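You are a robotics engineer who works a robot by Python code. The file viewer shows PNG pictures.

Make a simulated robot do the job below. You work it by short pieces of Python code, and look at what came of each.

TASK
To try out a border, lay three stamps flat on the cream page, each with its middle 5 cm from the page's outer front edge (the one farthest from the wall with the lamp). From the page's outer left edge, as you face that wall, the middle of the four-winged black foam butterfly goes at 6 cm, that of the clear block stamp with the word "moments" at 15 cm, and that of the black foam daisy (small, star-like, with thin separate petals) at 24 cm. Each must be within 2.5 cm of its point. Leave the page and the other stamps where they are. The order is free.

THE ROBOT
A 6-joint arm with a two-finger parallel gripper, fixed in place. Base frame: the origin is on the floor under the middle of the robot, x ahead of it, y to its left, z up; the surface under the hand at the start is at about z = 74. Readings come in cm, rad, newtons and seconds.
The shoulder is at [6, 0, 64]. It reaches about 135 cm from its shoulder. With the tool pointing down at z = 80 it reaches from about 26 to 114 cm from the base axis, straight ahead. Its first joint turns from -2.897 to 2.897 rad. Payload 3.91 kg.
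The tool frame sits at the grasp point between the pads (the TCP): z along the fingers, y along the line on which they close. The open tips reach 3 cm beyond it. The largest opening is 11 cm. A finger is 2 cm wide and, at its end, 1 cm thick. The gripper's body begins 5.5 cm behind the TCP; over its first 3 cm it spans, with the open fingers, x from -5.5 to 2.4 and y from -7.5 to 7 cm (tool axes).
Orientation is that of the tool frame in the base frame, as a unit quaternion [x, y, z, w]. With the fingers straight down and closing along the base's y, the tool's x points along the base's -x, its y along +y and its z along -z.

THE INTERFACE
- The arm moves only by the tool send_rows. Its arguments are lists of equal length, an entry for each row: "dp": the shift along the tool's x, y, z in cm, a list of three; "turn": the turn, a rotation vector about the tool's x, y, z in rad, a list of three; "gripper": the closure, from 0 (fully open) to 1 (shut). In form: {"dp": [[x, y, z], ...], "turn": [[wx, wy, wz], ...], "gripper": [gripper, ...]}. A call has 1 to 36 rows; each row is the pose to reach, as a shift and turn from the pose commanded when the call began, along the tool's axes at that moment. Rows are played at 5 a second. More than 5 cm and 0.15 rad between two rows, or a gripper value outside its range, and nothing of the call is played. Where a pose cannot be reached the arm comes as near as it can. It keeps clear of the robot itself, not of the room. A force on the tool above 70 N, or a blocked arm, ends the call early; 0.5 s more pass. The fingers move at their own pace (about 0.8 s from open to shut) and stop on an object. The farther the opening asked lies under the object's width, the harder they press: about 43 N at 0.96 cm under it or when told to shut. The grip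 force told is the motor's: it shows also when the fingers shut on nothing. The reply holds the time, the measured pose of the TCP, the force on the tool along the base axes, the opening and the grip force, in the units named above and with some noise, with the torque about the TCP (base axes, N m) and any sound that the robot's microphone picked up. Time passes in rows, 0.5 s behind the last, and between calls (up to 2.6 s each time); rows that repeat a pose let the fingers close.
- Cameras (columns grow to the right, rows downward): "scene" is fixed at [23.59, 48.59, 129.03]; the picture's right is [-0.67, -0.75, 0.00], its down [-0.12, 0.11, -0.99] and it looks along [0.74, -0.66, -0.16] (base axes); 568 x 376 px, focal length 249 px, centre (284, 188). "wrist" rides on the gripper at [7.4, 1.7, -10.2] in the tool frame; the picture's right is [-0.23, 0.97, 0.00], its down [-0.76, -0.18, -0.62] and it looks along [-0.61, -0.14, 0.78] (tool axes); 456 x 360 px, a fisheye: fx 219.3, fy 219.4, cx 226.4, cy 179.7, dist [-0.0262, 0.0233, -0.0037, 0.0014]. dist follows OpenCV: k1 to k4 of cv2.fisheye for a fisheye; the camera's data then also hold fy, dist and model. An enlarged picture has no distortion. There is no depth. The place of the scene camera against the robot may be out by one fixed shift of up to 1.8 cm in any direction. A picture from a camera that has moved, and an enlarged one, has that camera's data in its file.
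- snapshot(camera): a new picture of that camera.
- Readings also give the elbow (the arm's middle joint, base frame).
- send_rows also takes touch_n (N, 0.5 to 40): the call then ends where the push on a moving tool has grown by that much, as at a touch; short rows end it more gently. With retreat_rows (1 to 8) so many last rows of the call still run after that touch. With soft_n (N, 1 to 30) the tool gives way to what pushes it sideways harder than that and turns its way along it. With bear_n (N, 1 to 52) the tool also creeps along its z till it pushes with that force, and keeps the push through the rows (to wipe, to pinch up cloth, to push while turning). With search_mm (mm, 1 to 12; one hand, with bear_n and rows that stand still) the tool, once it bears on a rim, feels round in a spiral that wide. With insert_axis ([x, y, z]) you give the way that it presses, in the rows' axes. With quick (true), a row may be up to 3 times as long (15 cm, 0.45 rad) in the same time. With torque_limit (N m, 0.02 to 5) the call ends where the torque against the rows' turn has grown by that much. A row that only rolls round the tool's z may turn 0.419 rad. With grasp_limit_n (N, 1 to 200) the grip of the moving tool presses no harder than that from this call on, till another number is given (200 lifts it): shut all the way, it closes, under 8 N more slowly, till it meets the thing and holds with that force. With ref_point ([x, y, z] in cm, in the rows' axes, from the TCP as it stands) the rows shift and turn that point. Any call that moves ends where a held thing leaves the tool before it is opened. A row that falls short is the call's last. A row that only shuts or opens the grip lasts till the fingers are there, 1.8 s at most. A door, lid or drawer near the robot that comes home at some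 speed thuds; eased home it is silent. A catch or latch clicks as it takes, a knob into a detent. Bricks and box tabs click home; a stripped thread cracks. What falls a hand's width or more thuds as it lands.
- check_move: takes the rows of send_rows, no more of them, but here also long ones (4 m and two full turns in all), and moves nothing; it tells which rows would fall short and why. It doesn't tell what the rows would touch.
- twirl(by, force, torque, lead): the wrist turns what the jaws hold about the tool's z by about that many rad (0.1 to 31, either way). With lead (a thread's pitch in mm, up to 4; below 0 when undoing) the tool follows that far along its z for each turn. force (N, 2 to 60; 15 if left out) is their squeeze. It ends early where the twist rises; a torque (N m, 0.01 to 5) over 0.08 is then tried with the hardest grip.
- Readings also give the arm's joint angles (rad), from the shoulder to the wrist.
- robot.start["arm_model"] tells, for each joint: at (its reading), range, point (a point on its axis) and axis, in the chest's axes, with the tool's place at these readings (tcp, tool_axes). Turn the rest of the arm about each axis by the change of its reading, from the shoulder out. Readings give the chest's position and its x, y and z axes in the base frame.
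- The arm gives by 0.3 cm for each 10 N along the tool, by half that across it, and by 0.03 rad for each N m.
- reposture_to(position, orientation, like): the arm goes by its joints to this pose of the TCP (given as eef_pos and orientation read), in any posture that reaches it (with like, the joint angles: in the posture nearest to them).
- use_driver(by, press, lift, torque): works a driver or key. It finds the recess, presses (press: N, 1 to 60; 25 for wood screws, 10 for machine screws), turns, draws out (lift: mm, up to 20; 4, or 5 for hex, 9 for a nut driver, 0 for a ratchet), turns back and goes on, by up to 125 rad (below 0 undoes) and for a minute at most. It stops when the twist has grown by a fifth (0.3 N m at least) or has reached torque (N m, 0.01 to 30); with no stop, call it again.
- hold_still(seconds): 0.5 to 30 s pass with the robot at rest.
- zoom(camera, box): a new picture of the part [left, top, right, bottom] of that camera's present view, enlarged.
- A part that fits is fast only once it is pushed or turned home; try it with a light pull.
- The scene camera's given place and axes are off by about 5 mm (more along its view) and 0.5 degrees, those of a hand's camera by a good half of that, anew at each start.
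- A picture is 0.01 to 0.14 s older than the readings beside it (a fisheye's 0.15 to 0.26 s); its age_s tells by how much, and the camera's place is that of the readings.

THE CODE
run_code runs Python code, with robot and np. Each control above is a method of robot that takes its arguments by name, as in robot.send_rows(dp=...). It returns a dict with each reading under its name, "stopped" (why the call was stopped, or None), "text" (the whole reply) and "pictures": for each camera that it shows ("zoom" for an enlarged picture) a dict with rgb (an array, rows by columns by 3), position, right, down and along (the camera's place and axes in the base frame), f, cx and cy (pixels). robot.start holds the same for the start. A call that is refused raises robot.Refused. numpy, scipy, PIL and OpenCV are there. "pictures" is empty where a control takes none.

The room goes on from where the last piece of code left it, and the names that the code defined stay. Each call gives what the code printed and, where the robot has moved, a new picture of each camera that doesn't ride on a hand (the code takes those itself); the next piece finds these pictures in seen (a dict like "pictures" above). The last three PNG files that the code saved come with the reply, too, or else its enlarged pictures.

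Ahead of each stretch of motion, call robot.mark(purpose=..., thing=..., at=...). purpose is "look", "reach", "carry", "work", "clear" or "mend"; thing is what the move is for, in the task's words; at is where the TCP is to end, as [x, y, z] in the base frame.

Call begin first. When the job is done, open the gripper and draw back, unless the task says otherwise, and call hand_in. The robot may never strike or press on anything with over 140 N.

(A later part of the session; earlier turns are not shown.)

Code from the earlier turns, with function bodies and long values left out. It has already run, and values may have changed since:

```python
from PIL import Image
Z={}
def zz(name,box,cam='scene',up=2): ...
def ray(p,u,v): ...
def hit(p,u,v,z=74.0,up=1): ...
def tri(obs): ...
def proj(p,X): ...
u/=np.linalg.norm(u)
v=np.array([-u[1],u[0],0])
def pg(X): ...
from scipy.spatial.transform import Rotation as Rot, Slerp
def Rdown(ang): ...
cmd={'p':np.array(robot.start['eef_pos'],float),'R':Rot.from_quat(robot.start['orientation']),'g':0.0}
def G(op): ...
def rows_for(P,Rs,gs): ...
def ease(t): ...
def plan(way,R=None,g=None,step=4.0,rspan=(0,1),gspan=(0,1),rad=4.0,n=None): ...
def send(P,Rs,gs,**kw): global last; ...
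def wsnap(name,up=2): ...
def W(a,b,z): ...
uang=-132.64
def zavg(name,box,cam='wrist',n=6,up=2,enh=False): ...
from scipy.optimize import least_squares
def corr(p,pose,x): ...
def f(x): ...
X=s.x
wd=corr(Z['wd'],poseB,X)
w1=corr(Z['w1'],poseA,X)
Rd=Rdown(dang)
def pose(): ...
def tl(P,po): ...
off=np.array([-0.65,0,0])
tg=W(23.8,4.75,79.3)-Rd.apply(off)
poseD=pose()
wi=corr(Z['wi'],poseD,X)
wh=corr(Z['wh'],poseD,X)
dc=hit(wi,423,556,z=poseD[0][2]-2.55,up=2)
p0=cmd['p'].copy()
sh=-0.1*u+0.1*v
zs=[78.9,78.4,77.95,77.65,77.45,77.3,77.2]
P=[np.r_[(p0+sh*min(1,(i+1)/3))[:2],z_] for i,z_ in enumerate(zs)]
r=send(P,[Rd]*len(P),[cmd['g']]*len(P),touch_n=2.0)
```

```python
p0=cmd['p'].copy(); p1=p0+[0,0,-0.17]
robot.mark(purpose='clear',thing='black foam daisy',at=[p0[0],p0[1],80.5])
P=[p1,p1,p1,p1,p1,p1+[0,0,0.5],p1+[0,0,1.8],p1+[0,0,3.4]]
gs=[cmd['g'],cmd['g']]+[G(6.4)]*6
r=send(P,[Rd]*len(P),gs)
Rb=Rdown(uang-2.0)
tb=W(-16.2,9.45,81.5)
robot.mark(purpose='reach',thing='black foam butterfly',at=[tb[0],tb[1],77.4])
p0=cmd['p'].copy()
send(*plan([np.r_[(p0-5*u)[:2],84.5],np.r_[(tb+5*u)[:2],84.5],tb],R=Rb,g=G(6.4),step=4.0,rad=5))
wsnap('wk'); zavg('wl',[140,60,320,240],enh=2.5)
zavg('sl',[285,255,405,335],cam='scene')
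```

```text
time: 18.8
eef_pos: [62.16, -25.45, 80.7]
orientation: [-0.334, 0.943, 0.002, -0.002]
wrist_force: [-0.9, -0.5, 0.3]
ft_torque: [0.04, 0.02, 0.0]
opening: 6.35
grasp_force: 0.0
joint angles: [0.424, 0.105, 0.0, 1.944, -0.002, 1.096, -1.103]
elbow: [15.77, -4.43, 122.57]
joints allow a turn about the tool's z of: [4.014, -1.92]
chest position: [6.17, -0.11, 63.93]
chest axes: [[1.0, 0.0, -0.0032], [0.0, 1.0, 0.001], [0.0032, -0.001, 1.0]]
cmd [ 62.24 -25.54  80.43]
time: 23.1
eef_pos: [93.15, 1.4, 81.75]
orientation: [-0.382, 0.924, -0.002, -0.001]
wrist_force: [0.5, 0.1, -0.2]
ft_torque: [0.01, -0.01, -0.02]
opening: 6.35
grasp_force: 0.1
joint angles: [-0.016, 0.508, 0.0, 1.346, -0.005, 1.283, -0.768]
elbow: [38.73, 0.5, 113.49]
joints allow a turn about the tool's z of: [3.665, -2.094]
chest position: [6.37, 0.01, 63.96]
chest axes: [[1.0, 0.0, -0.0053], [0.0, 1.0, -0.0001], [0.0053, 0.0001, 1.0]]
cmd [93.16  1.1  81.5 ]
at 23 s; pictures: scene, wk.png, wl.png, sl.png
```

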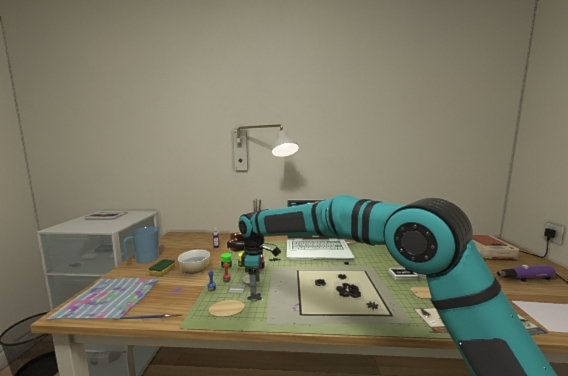

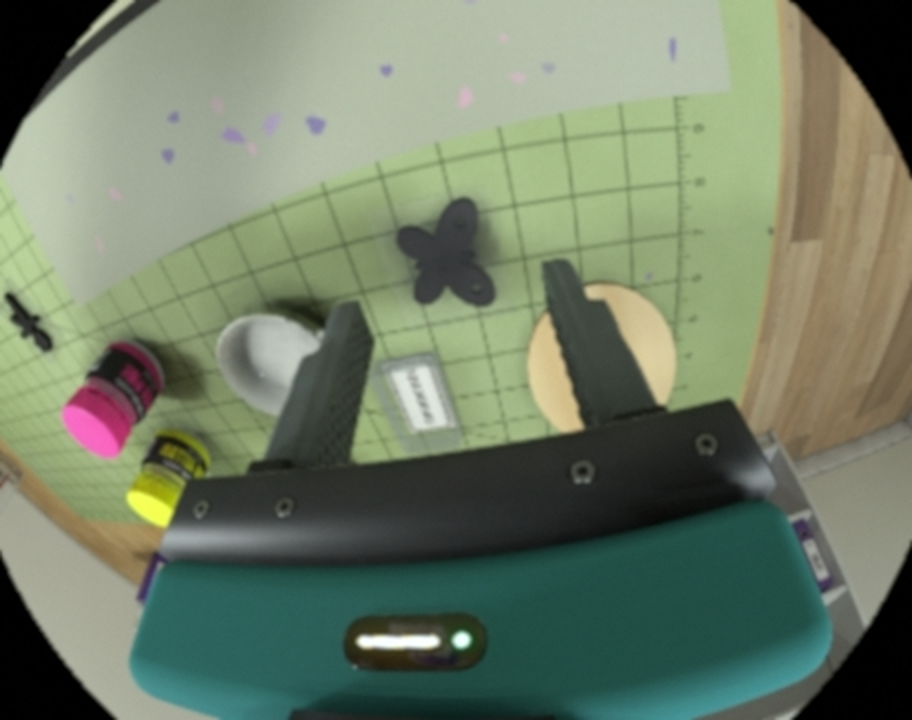

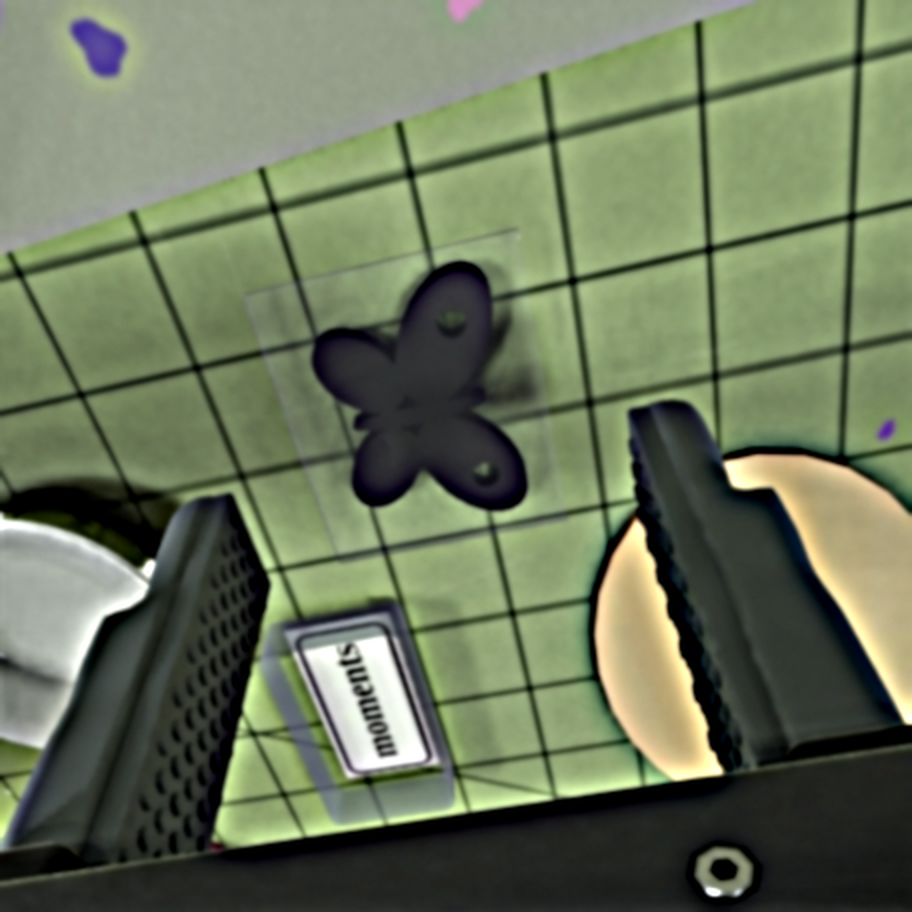

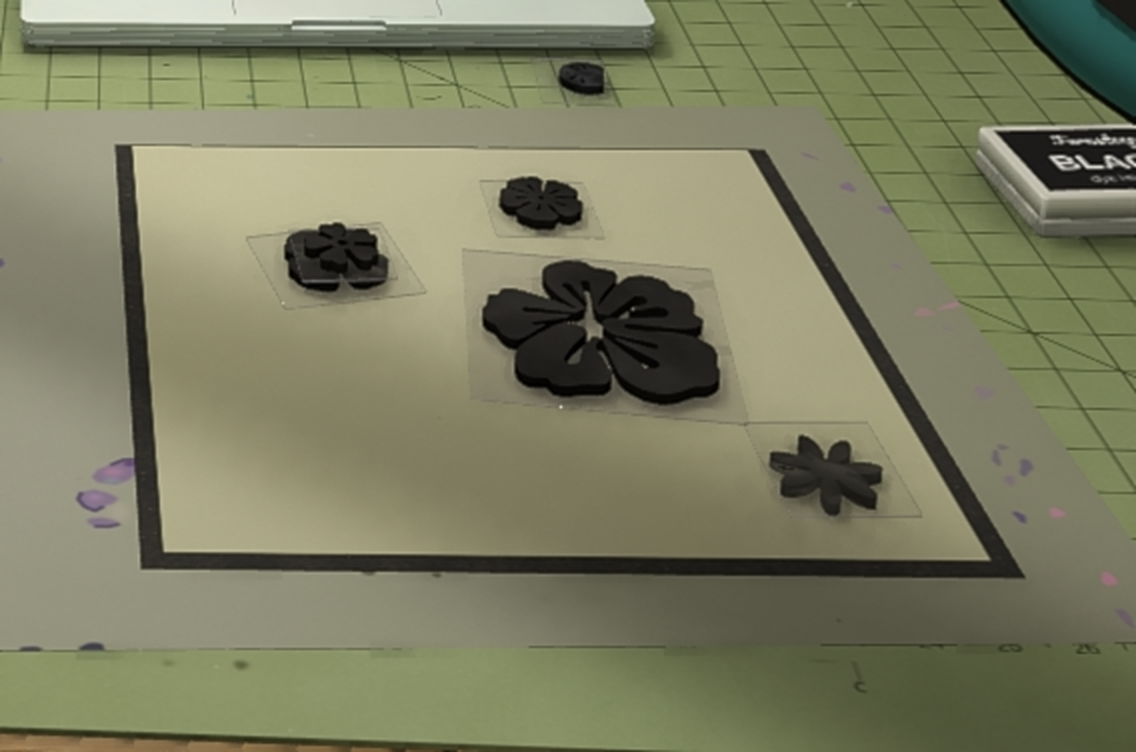

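```python
zavg('sm',[350,285,400,320],cam='scene')
print('daisy plate',[pg(hit(Z['sl'],*q,z=74.3+0.6,up=2)) for q in [(747,423),(866,422),(921,517)]], pg(hit(Z['sl'],826,470,z=74.9,up=2)))
print('before',[pg(hit(Z['sj'],*q,z=74.3+0.7,up=2)) for q in [(273,305),(325,511),(637,539)]])
poseE=pose(); wl=corr(Z['wl'],poseE,X)
for z_ in (74.7,74.9):
    Q=[hit(wl,*q,z=z_,up=2) for q in [(245,296),(518,229),(566,518),(340,560)]]
    print([pg(q) for q in Q],[tl(q,poseE) for q in Q],pg(np.mean(Q,0)))
print('body',pg(hit(wl,422,412,z=74.7,up=2)))
import cv2
a=Z['z3']['rgb'].astype(float); b=Z['sl']['rgb']
d=np.clip(128+2*(b-a),0,255).astype(np.uint8); Image.fromarray(d).resize((1136,752)).save('diff.png')
```

```text
daisy plate [array([23.38,  7.81, 74.9 ]), array([27.93,  7.94, 74.9 ]), array([27.93,  2.35, 74.9 ])] [25.43  4.99 74.9 ]
before [array([22.48,  8.1 , 75.  ]), array([21.74,  2.73, 75.  ]), array([26.4 ,  2.12, 75.  ])]
[array([-13.47,  12.35,  74.7 ]), array([-13.65,   7.23,  74.7 ]), array([-19.77,   7.5 ,  74.7 ]), array([-19.53,  12.59,  74.7 ])] [array([ 2.78, -3.21,  7.07]), array([2.82, 1.91, 7.05]), array([-3.3 ,  1.89,  7.03]), array([-3.28, -3.2 ,  7.05])] [-16.6    9.92  74.7 ]
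[array([-13.41,  12.29,  74.9 ]), array([-13.59,   7.23,  74.9 ]), array([-19.64,   7.5 ,  74.9 ]), array([-19.4 ,  12.53,  74.9 ])] [array([ 2.84, -3.16,  6.87]), array([2.88, 1.9 , 6.85]), array([-3.18,  1.89,  6.83]), array([-3.15, -3.15,  6.85])] [-16.51   9.89  74.9 ]
body [-16.56   9.83  74.7 ]
at 23 s; pictures: sm.png, diff.png
```

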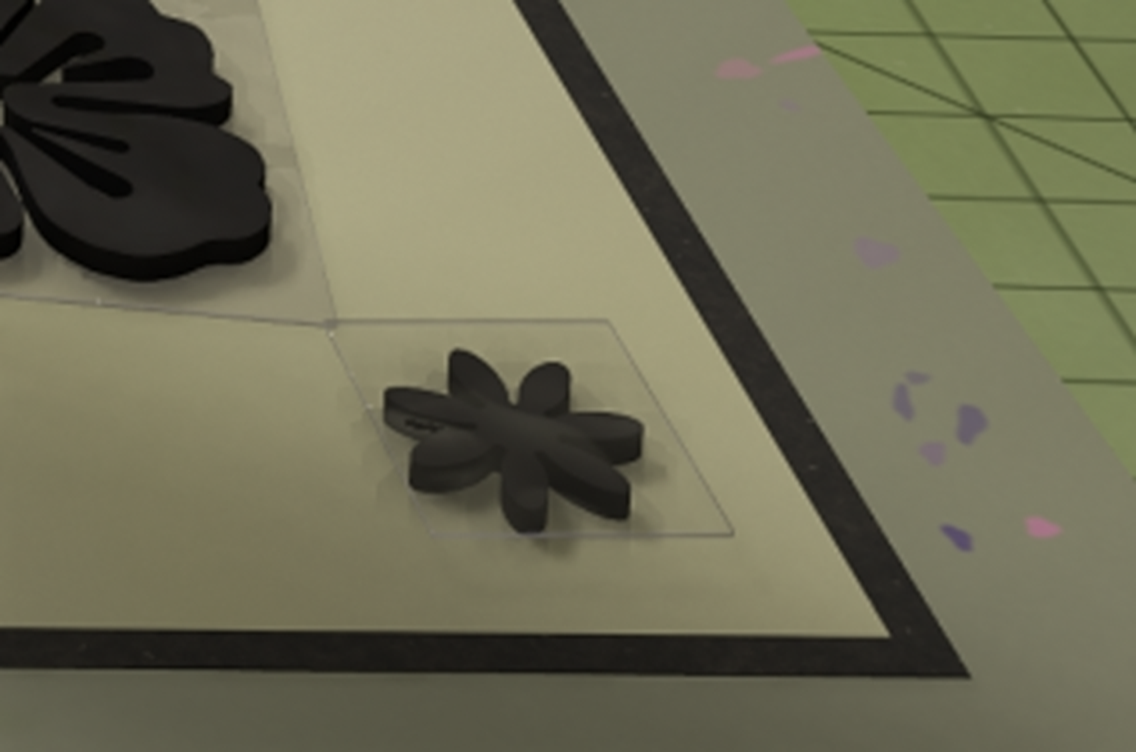

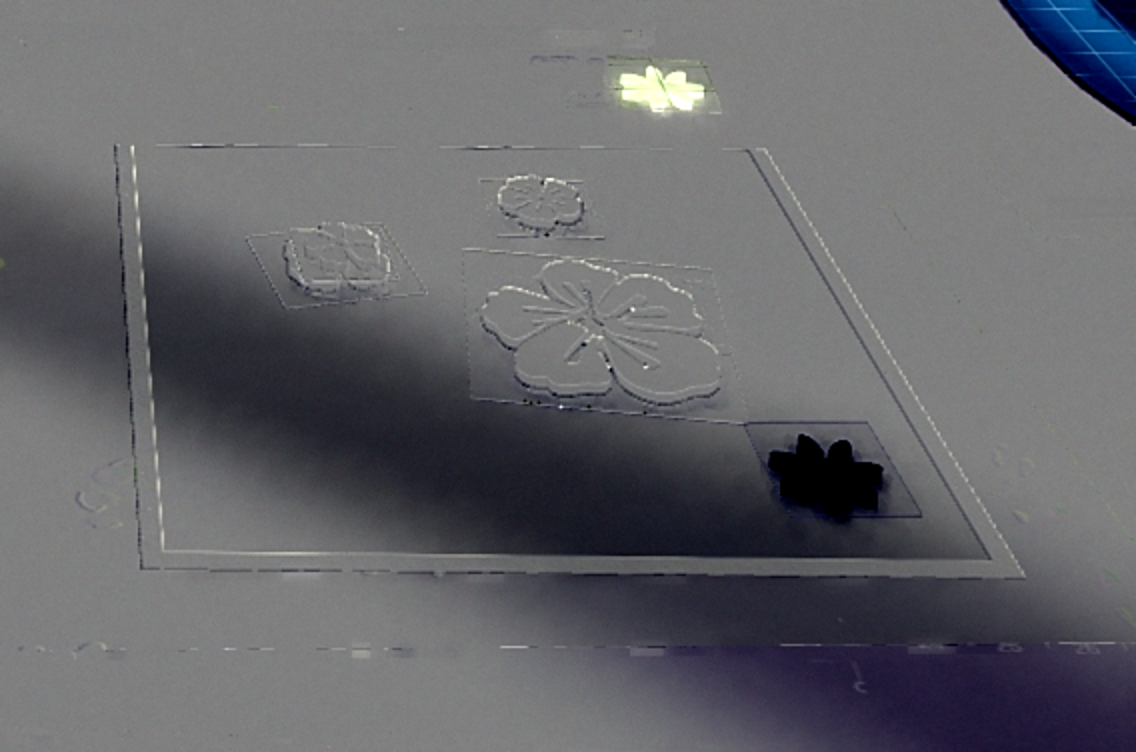

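```python
zavg('sn',[360,293,386,313],cam='scene',enh=2)
def fitplate(p,pts,w,h,up=2):
    c0=np.mean([hit(p,*q,z=74.9,up=up) for q in pts],0)
    L=np.array([[-w/2,h/2,0],[w/2,h/2,0],[w/2,-h/2,0],[-w/2,-h/2,0]])
    B=np.c_[u,v,[0,0,1]]
    def f(x):
        Pw=x[:3]+(B@Rot.from_rotvec(x[3:]).apply(L).T).T
        return np.r_[np.concatenate([proj(p,q)*up+(up-1)/2-t for q,t in zip(Pw,pts)]),(x[2]-74.9)/0.3]
    s=least_squares(f,np.r_[c0,0,0,0]); return pg(s.x[:3]),np.degrees(s.x[3:]),s.fun
print(fitplate(Z['sm'],[(326,320),(609,320),(734,534),(431,535)],4.7,5.38))
print(fitplate(Z['z4'],[(545,315),(868,330),(930,501),(590,482)],4.7,5.38))
# scale of the scene picture by the mat's grid (inch marks along the front)
g1=[hit(Z['z2'],*q,z=74.3,up=2) for q in [(412,516),(547,519),(685,523),(820,527)]]
print([np.linalg.norm(g1[i+1]-g1[i]) for i in range(3)])
print('FL by wrist', tri([(w1,629,526,2),(Z['z3'],142,568,2)]))
```

```text
(array([25.57,  4.91, 75.05]), array([ 0.96, -0.42,  0.45]), array([-0.35,  0.3 ,  0.43, -0.27, -0.63,  0.25,  0.55, -0.25,  0.49]))
(array([27.55, 35.47, 74.99]), array([-0.16, -0.59, -6.85]), array([-0.36, -0.58,  0.39,  0.59, -0.5 , -0.57,  0.47,  0.57,  0.29]))
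[np.float64(2.57177819480327), np.float64(2.6275802991739026), np.float64(2.5638578742302873)]
FL by wrist (array([75.11, -4.34, 74.32]), [0.08, 0.08])
at 23 s; pictures: sn.png
```

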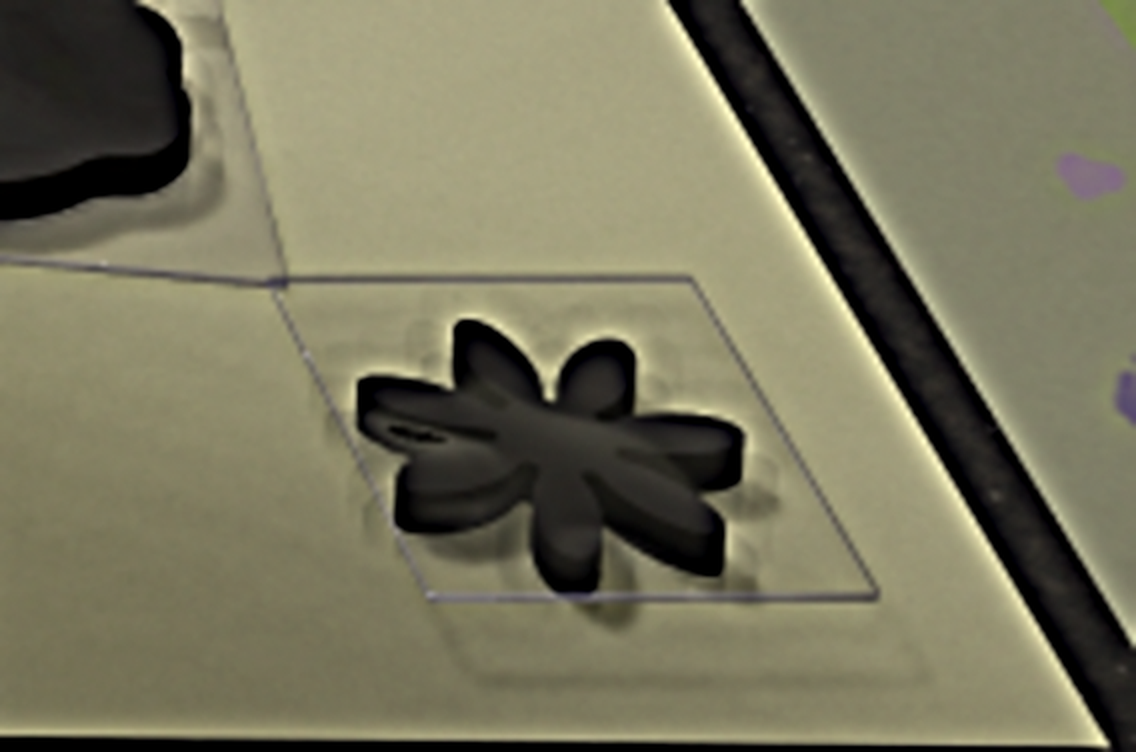

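```python
Q=[hit(wl,*q,z=74.8,up=2) for q in [(245,296),(518,229),(566,518),(340,560)]]
Bc=np.mean(Q,0)
bias=np.array([0,0.15,0])
gb=Bc-bias
p0=cmd['p'].copy()
zs=[81.1,80.3,79.4,78.6,78.0,77.6,77.35,77.2,77.12]
P=[np.r_[(p0+(gb-p0)*ease(min(1,(i+1)/4)))[:2],z_] for i,z_ in enumerate(zs)]
robot.mark(purpose='reach',thing='black foam butterfly',at=[Bc[0],Bc[1],77.4])
r=send(P,[Rb]*len(P),[cmd['g']]*len(P),touch_n=2.5)
print(r['stopped'],Bc)
zavg('wm',[150,70,310,230],enh=2)
zavg('so',[232,278,277,308],cam='scene')
```

```text
time: 25.7
eef_pos: [93.74, 0.75, 77.25]
orientation: [-0.382, 0.924, -0.002, -0.001]
wrist_force: [0.7, 0.3, 1.2]
ft_torque: [0.08, 0.02, -0.02]
opening: 6.35
grasp_force: 0.1
joint angles: [-0.01, 0.536, 0.0, 1.381, -0.005, 1.218, -0.771]
elbow: [40.53, 0.41, 112.68]
joints allow a turn about the tool's z of: [3.665, -2.094]
chest position: [6.38, 0.0, 63.95]
chest axes: [[1.0, 0.0, -0.0055], [0.0, 1.0, 0.0], [0.0055, 0.0, 1.0]]
cmd [93.74  0.91 77.12]
None [93.74  1.06 74.8 ]
at 26 s; pictures: scene, wm.png, so.png
```

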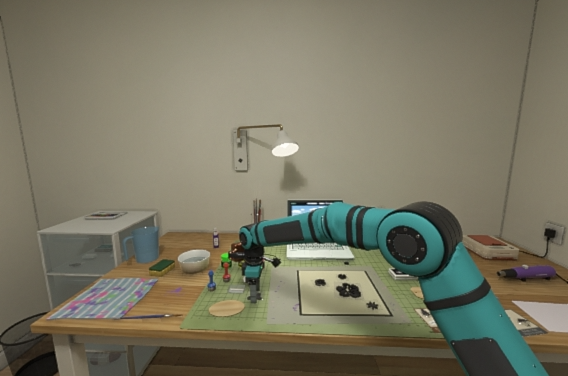

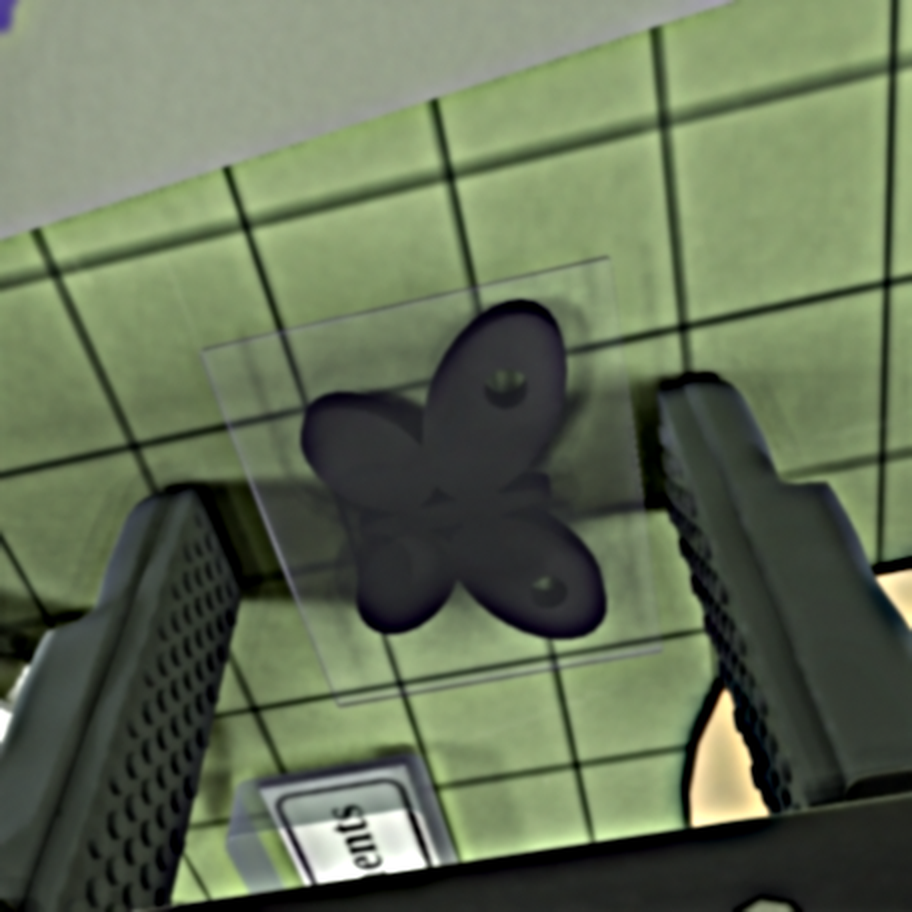

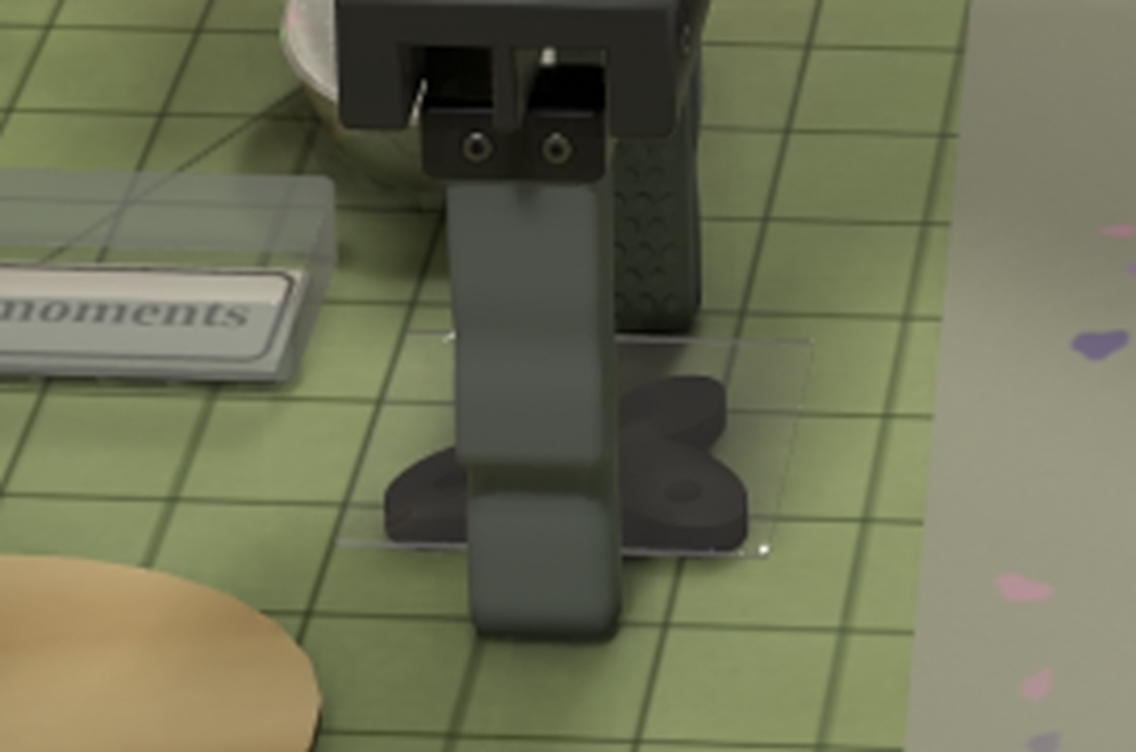

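```python
p1=cmd['p']+np.array([0,0,0.17])-0.1*v
r=send([p1]*5,[Rb]*5,[cmd['g']]+[G(4.2)]*4,grasp_limit_n=10)
zavg('wn',[150,70,310,230],enh=2)
zavg('sp',[232,278,277,308],cam='scene')
```

```text
time: 27.6
eef_pos: [93.66, 0.87, 77.46]
orientation: [-0.384, 0.923, 0.001, 0.0]
wrist_force: [0.0, -0.4, 1.5]
mean force: [-0.15, 0.28, 0.86]
ft_torque: [-0.04, 0.03, -0.02]
opening: 5.13
grasp_force: 11.1
joint angles: [-0.01, 0.534, 0.0, 1.382, -0.002, 1.22, -0.778]
elbow: [40.14, 0.54, 112.84]
joints allow a turn about the tool's z of: [3.665, -2.094]
chest position: [6.37, 0.0, 63.96]
chest axes: [[1.0, 0.0, -0.0054], [0.0, 1.0, 0.0], [0.0054, 0.0, 1.0]]
cmd [93.67  0.97 77.29]
at 28 s; pictures: scene, wn.png, sp.png
```

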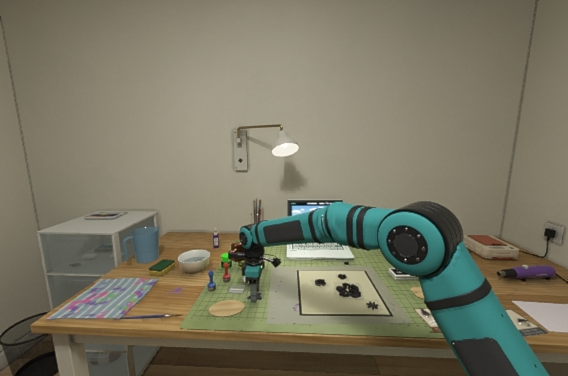

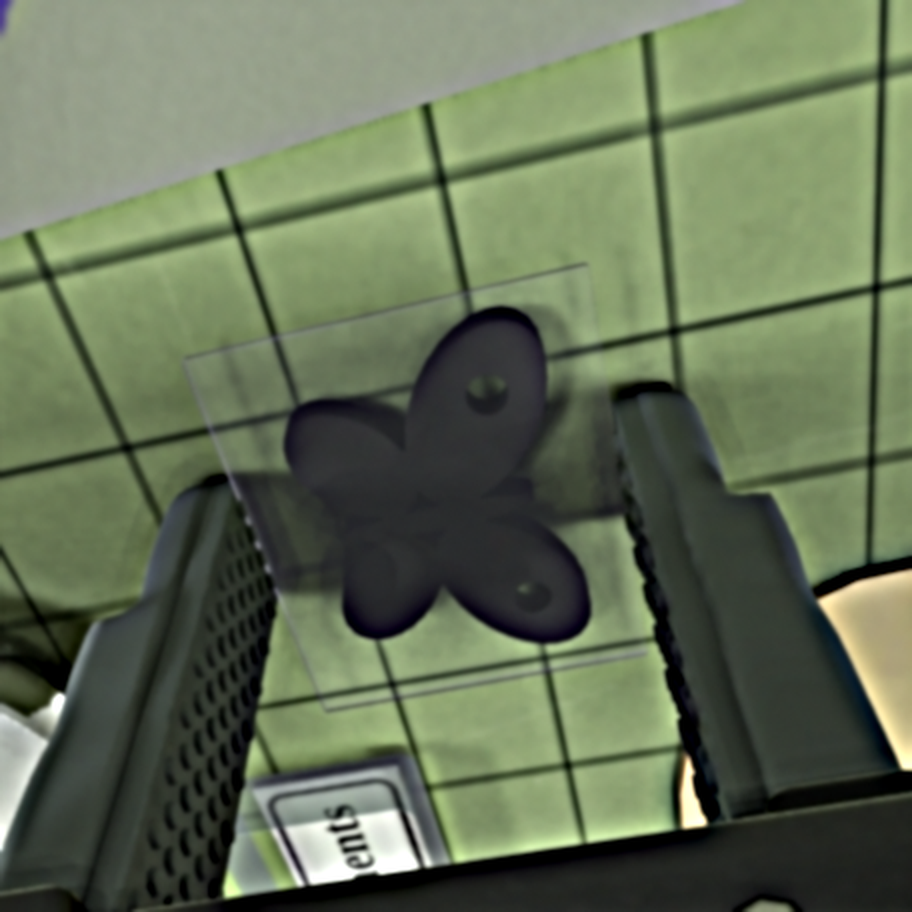

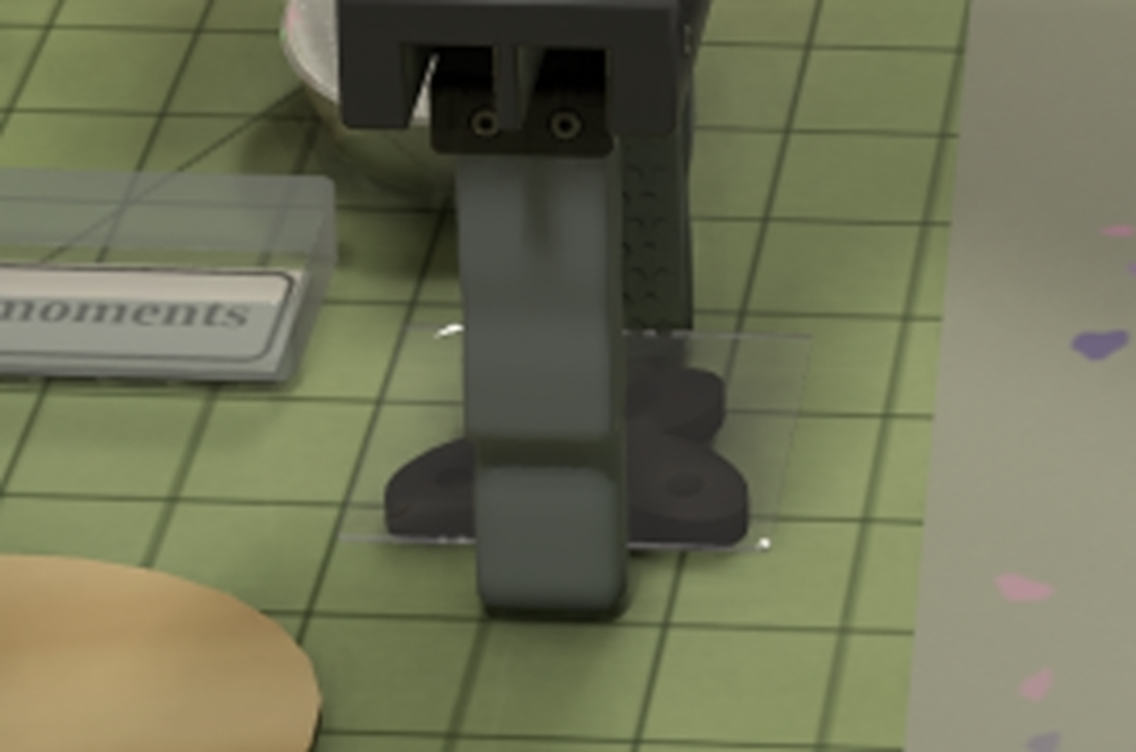

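```python
poseF=pose(); wn=corr(Z['wn'],poseF,X)
Q=[hit(wn,*q,z=poseF[0][2]-2.55,up=2) for q in [(184,358),(586,263),(647,653),(327,711)]]
offb=tl(np.mean(Q,0),poseF); print(offb); offb[2]=0
Rp=Rdown(uang-0.5)
tg=W(5.7,4.8,77.75)-Rp.apply(offb)
p0=cmd['p'].copy()
robot.mark(purpose='carry',thing='black foam butterfly',at=[tg[0],tg[1],77.5])
send(*plan([np.r_[p0[:2],82.0],np.r_[tg[:2],82.0],tg],R=Rp,step=2.8,rad=3.0,rspan=(0.2,0.8)))
wsnap('wo'); zavg('wp',[150,70,310,230],enh=1.5)
zavg('sq',[290,285,340,320],cam='scene')
```

```text
[-0.11  0.07  2.55]
time: 31.7
eef_pos: [74.96, -11.92, 78.0]
orientation: [-0.396, 0.918, 0.0, -0.002]
wrist_force: [-0.5, 0.6, -1.0]
ft_torque: [-0.03, 0.01, -0.05]
opening: 5.13
grasp_force: 11.2
joint angles: [0.171, 0.248, 0.0, 1.808, -0.003, 1.082, -0.986]
elbow: [24.4, -3.31, 120.45]
joints allow a turn about the tool's z of: [3.84, -1.92]
chest position: [6.32, -0.02, 63.99]
chest axes: [[1.0, 0.0, -0.0041], [0.0, 1.0, 0.0005], [0.0041, -0.0005, 1.0]]
cmd [ 74.88 -11.99  77.75]
at 32 s; pictures: scene, wo.png, wp.png, sq.png
```

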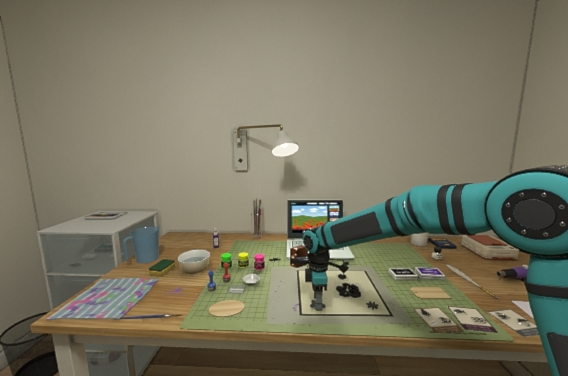

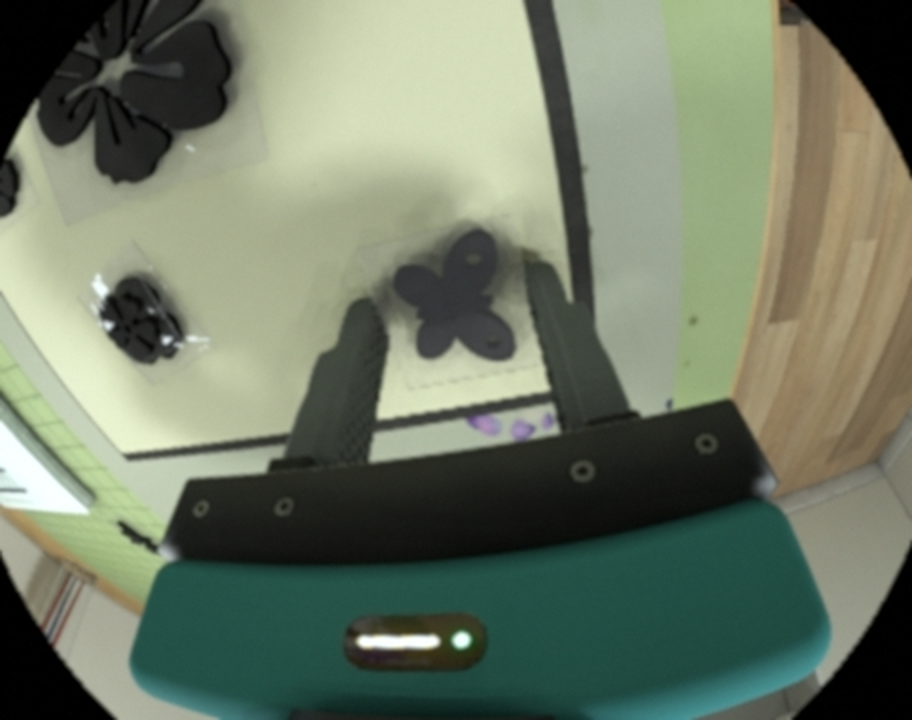

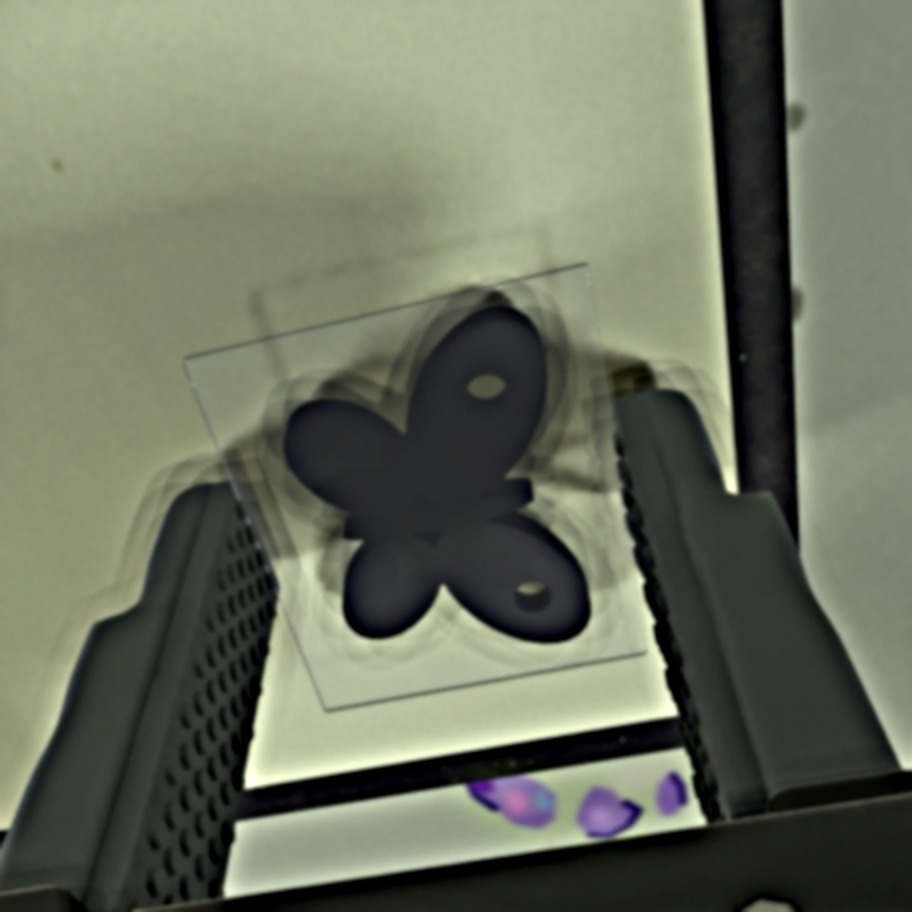

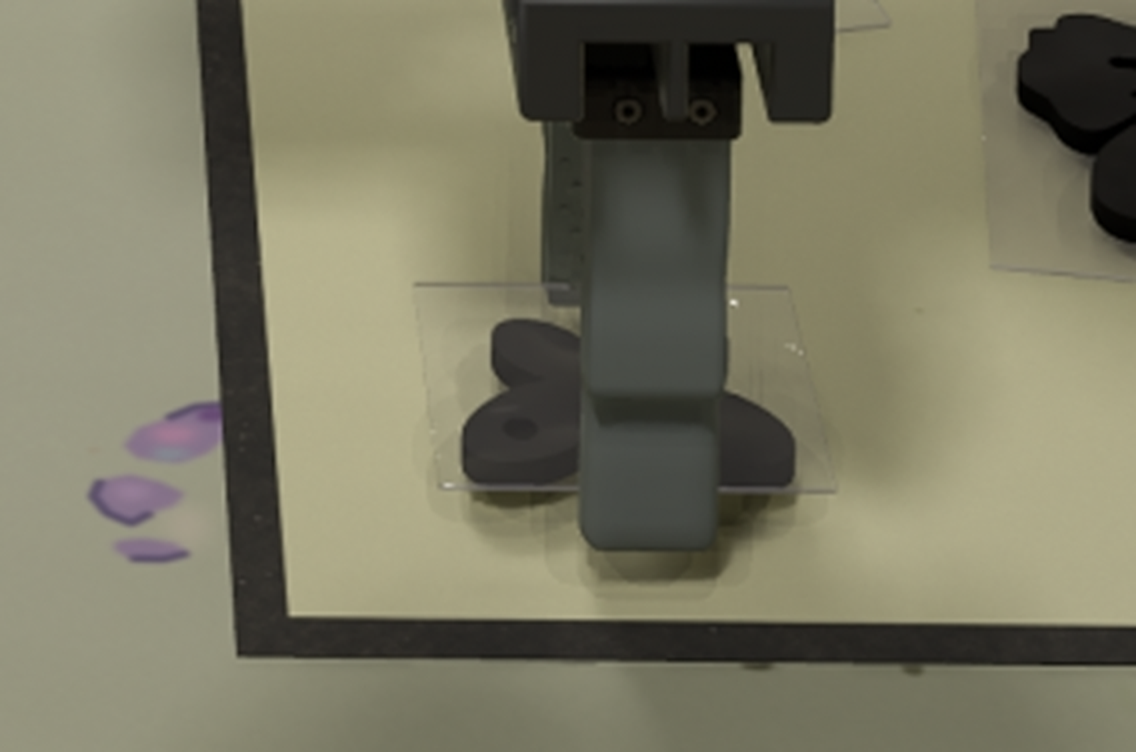

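```python
poseG=pose(); wp=corr(Z['wp'],poseG,X)
c=pg(poseG[0]+poseG[1].apply(offb))
L=[pg(hit(wp,*q,z=74.2,up=2)) for q in [(237,820),(682,746)]]; F=[pg(hit(wp,*q,z=74.2,up=2)) for q in [(783,5),(798,540)]]
du=c[0]-np.mean(L,0)[0]; dv=c[1]-np.mean(F,0)[1]; print(c,L,F,du,dv)
sh=np.clip(6-du,-.5,.5)*u+np.clip(5-dv,-.5,.5)*v
p0=cmd['p'].copy()
P=[p0+sh*0.6+[0,0,-0.2],p0+sh+[0,0,-0.35],p0+sh+[0,0,-0.45],p0+sh+[0,0,-0.45]]
r=send(P,[Rp]*4,[cmd['g']]*4,touch_n=2.0)
if r['eef_pos'][2]<77.66:
    robot.mark(purpose='clear',thing='black foam butterfly',at=[cmd['p'][0],cmd['p'][1],81])
    r=send([cmd['p']]*3,[Rp]*3,[G(5.6),G(6.3),G(6.3)])
zavg('wq',[150,70,310,230],enh=1.5)
zavg('sr',[290,285,340,320],cam='scene')
```

```text
[ 5.59  4.81 78.  ] [array([-0.73, 10.38, 74.2 ]), array([-0.75,  1.96, 74.2 ])] [array([10.57, -0.28, 74.2 ]), array([ 3.24, -0.2 , 74.2 ])] 6.3314222186475275 5.05522997305104
time: 32.8
eef_pos: [75.13, -11.77, 77.59]
orientation: [-0.396, 0.918, 0.0, -0.002]
wrist_force: [-0.2, -0.3, -0.2]
ft_torque: [0.0, 0.0, 0.02]
opening: 5.13
grasp_force: 10.8
joint angles: [0.168, 0.253, 0.0, 1.81, -0.003, 1.075, -0.981]
elbow: [25.1, -3.15, 119.9]
joints allow a turn about the tool's z of: [3.84, -1.92]
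chest position: [6.32, -0.02, 63.99]
chest axes: [[1.0, 0.0, -0.0041], [0.0, 1.0, 0.0005], [0.0041, -0.0005, 1.0]]
cmd [ 75.06 -11.71  77.3 ]
time: 33.9
eef_pos: [75.31, -11.73, 77.62]
orientation: [-0.396, 0.918, 0.001, -0.003]
wrist_force: [0.9, 0.6, -0.2]
mean force: [0.07, 0.04, -0.03]
ft_torque: [0.01, 0.06, -0.04]
opening: 6.32
grasp_force: 0.1
joint angles: [0.168, 0.255, 0.0, 1.806, -0.002, 1.079, -0.981]
elbow: [25.05, -3.15, 120.12]
joints allow a turn about the tool's z of: [3.84, -1.92]
chest position: [6.32, -0.02, 63.99]
chest axes: [[1.0, 0.0, -0.0041], [0.0, 1.0, 0.0005], [0.0041, -0.0005, 1.0]]
cmd [ 75.06 -11.71  77.3 ]
at 34 s; pictures: scene, wq.png, sr.png
```

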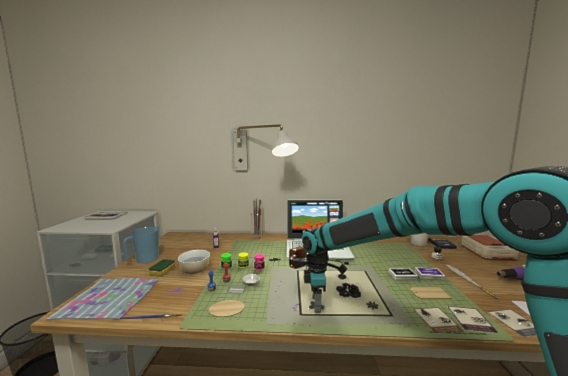

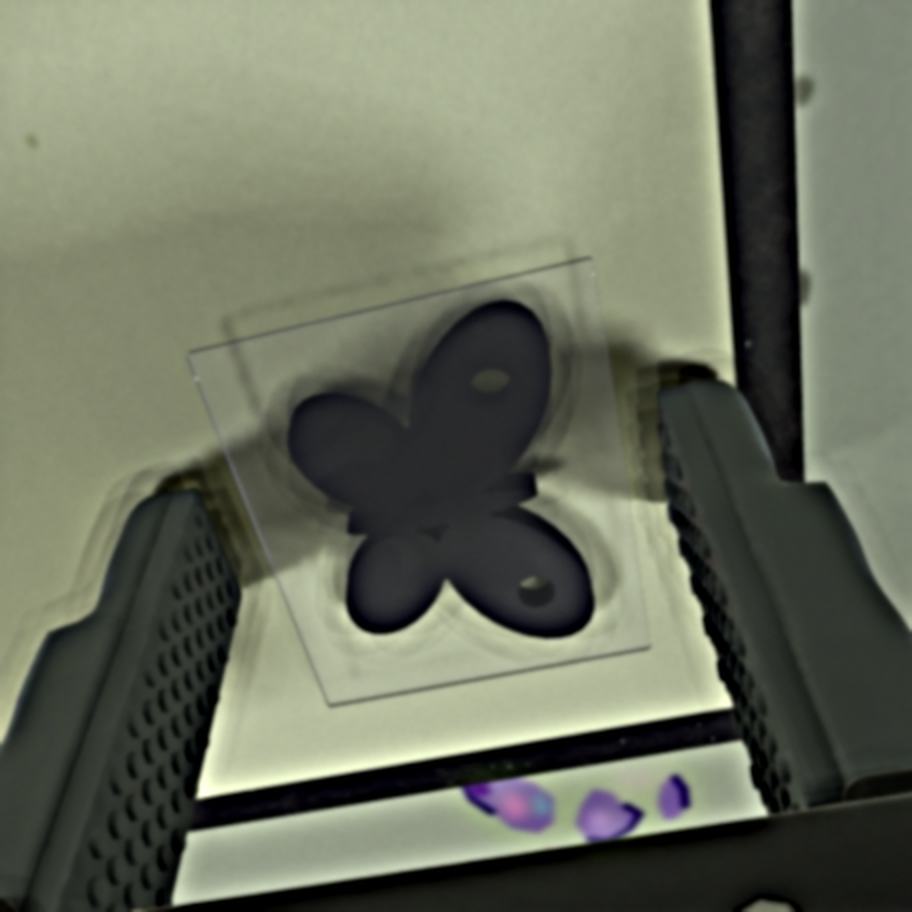

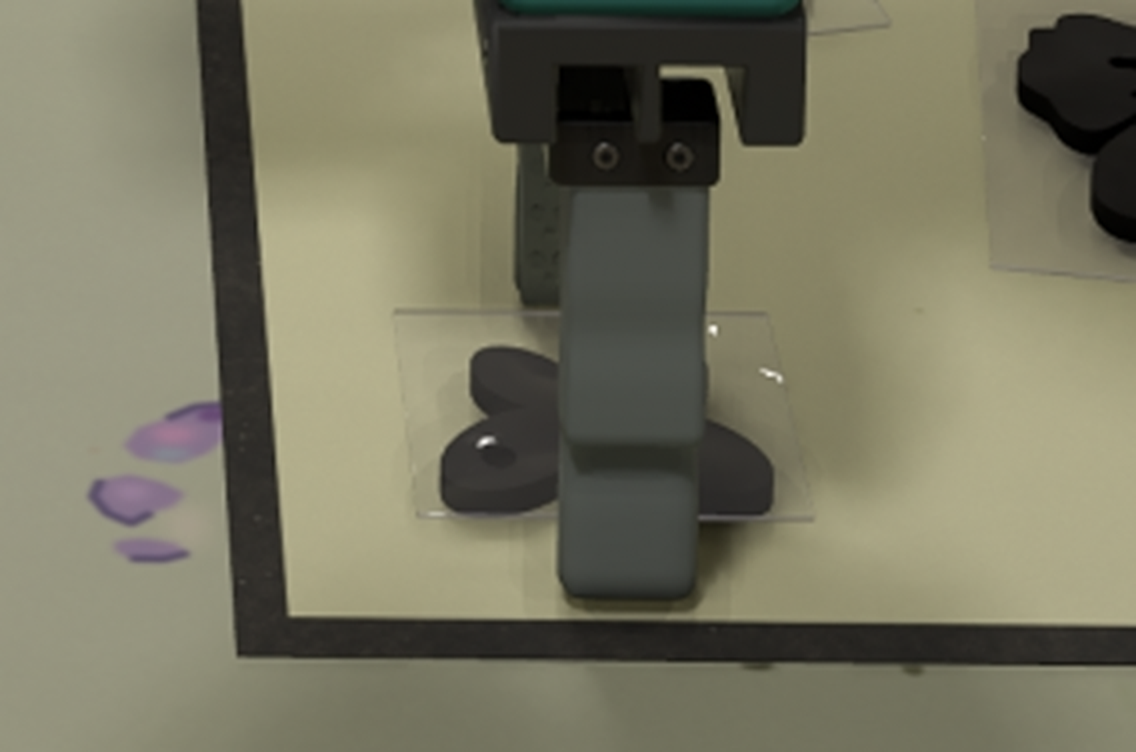

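```python
Lb=[hit(wl,*q,z=74.4,up=2) for q in [(285,626),(390,606),(440,767),(347,778)]]
print([pg(q) for q in Lb],pg(np.mean(Lb,0)))
e=(Lb[0]-Lb[3])+(Lb[1]-Lb[2]); mang=np.degrees(np.arctan2(e[1],e[0])); print(mang-uang)
tm=np.mean(Lb,0); tm[2]=81.5
Rm_=Rdown(uang-1.5)
p0=cmd['p'].copy()
pl=plan([np.r_[p0[:2],84.0],np.r_[(tm+3*u)[:2],84.0],tm],R=Rm_,g=G(4.4),step=3.8,rad=3.5,rspan=(0.25,0.9),gspan=(0.35,0.8))
robot.mark(purpose='reach',thing='clear block stamp "moments"',at=[tm[0],tm[1],77.6])
send(*pl)
wsnap('wr'); zavg('ws',[140,60,320,240],enh=1.5)
zavg('ss',[200,245,290,305],cam='scene')
```

```text
[array([-21.2 ,  14.61,  74.4 ]), array([-21.28,  11.98,  74.4 ]), array([-26.96,  12.3 ,  74.4 ]), array([-26.72,  14.92,  74.4 ])] [-24.04  13.45  74.4 ]
-3.2353593290413585
time: 38.3
eef_pos: [101.47, 3.93, 81.63]
orientation: [-0.39, 0.921, -0.001, -0.002]
wrist_force: [0.9, -0.3, -0.2]
ft_torque: [0.0, 0.05, 0.03]
opening: 4.57
grasp_force: 0.0
joint angles: [-0.042, 0.67, 0.0, 1.072, 0.0, 1.396, -0.757]
elbow: [46.36, 1.98, 107.57]
joints allow a turn about the tool's z of: [3.665, -2.094]
chest position: [6.4, 0.05, 63.94]
chest axes: [[1.0, 0.0, -0.006], [0.0, 1.0, -0.0002], [0.006, 0.0002, 1.0]]
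cmd [101.42   4.15  81.5 ]
at 38 s; pictures: scene, wr.png, ws.png, ss.png
```

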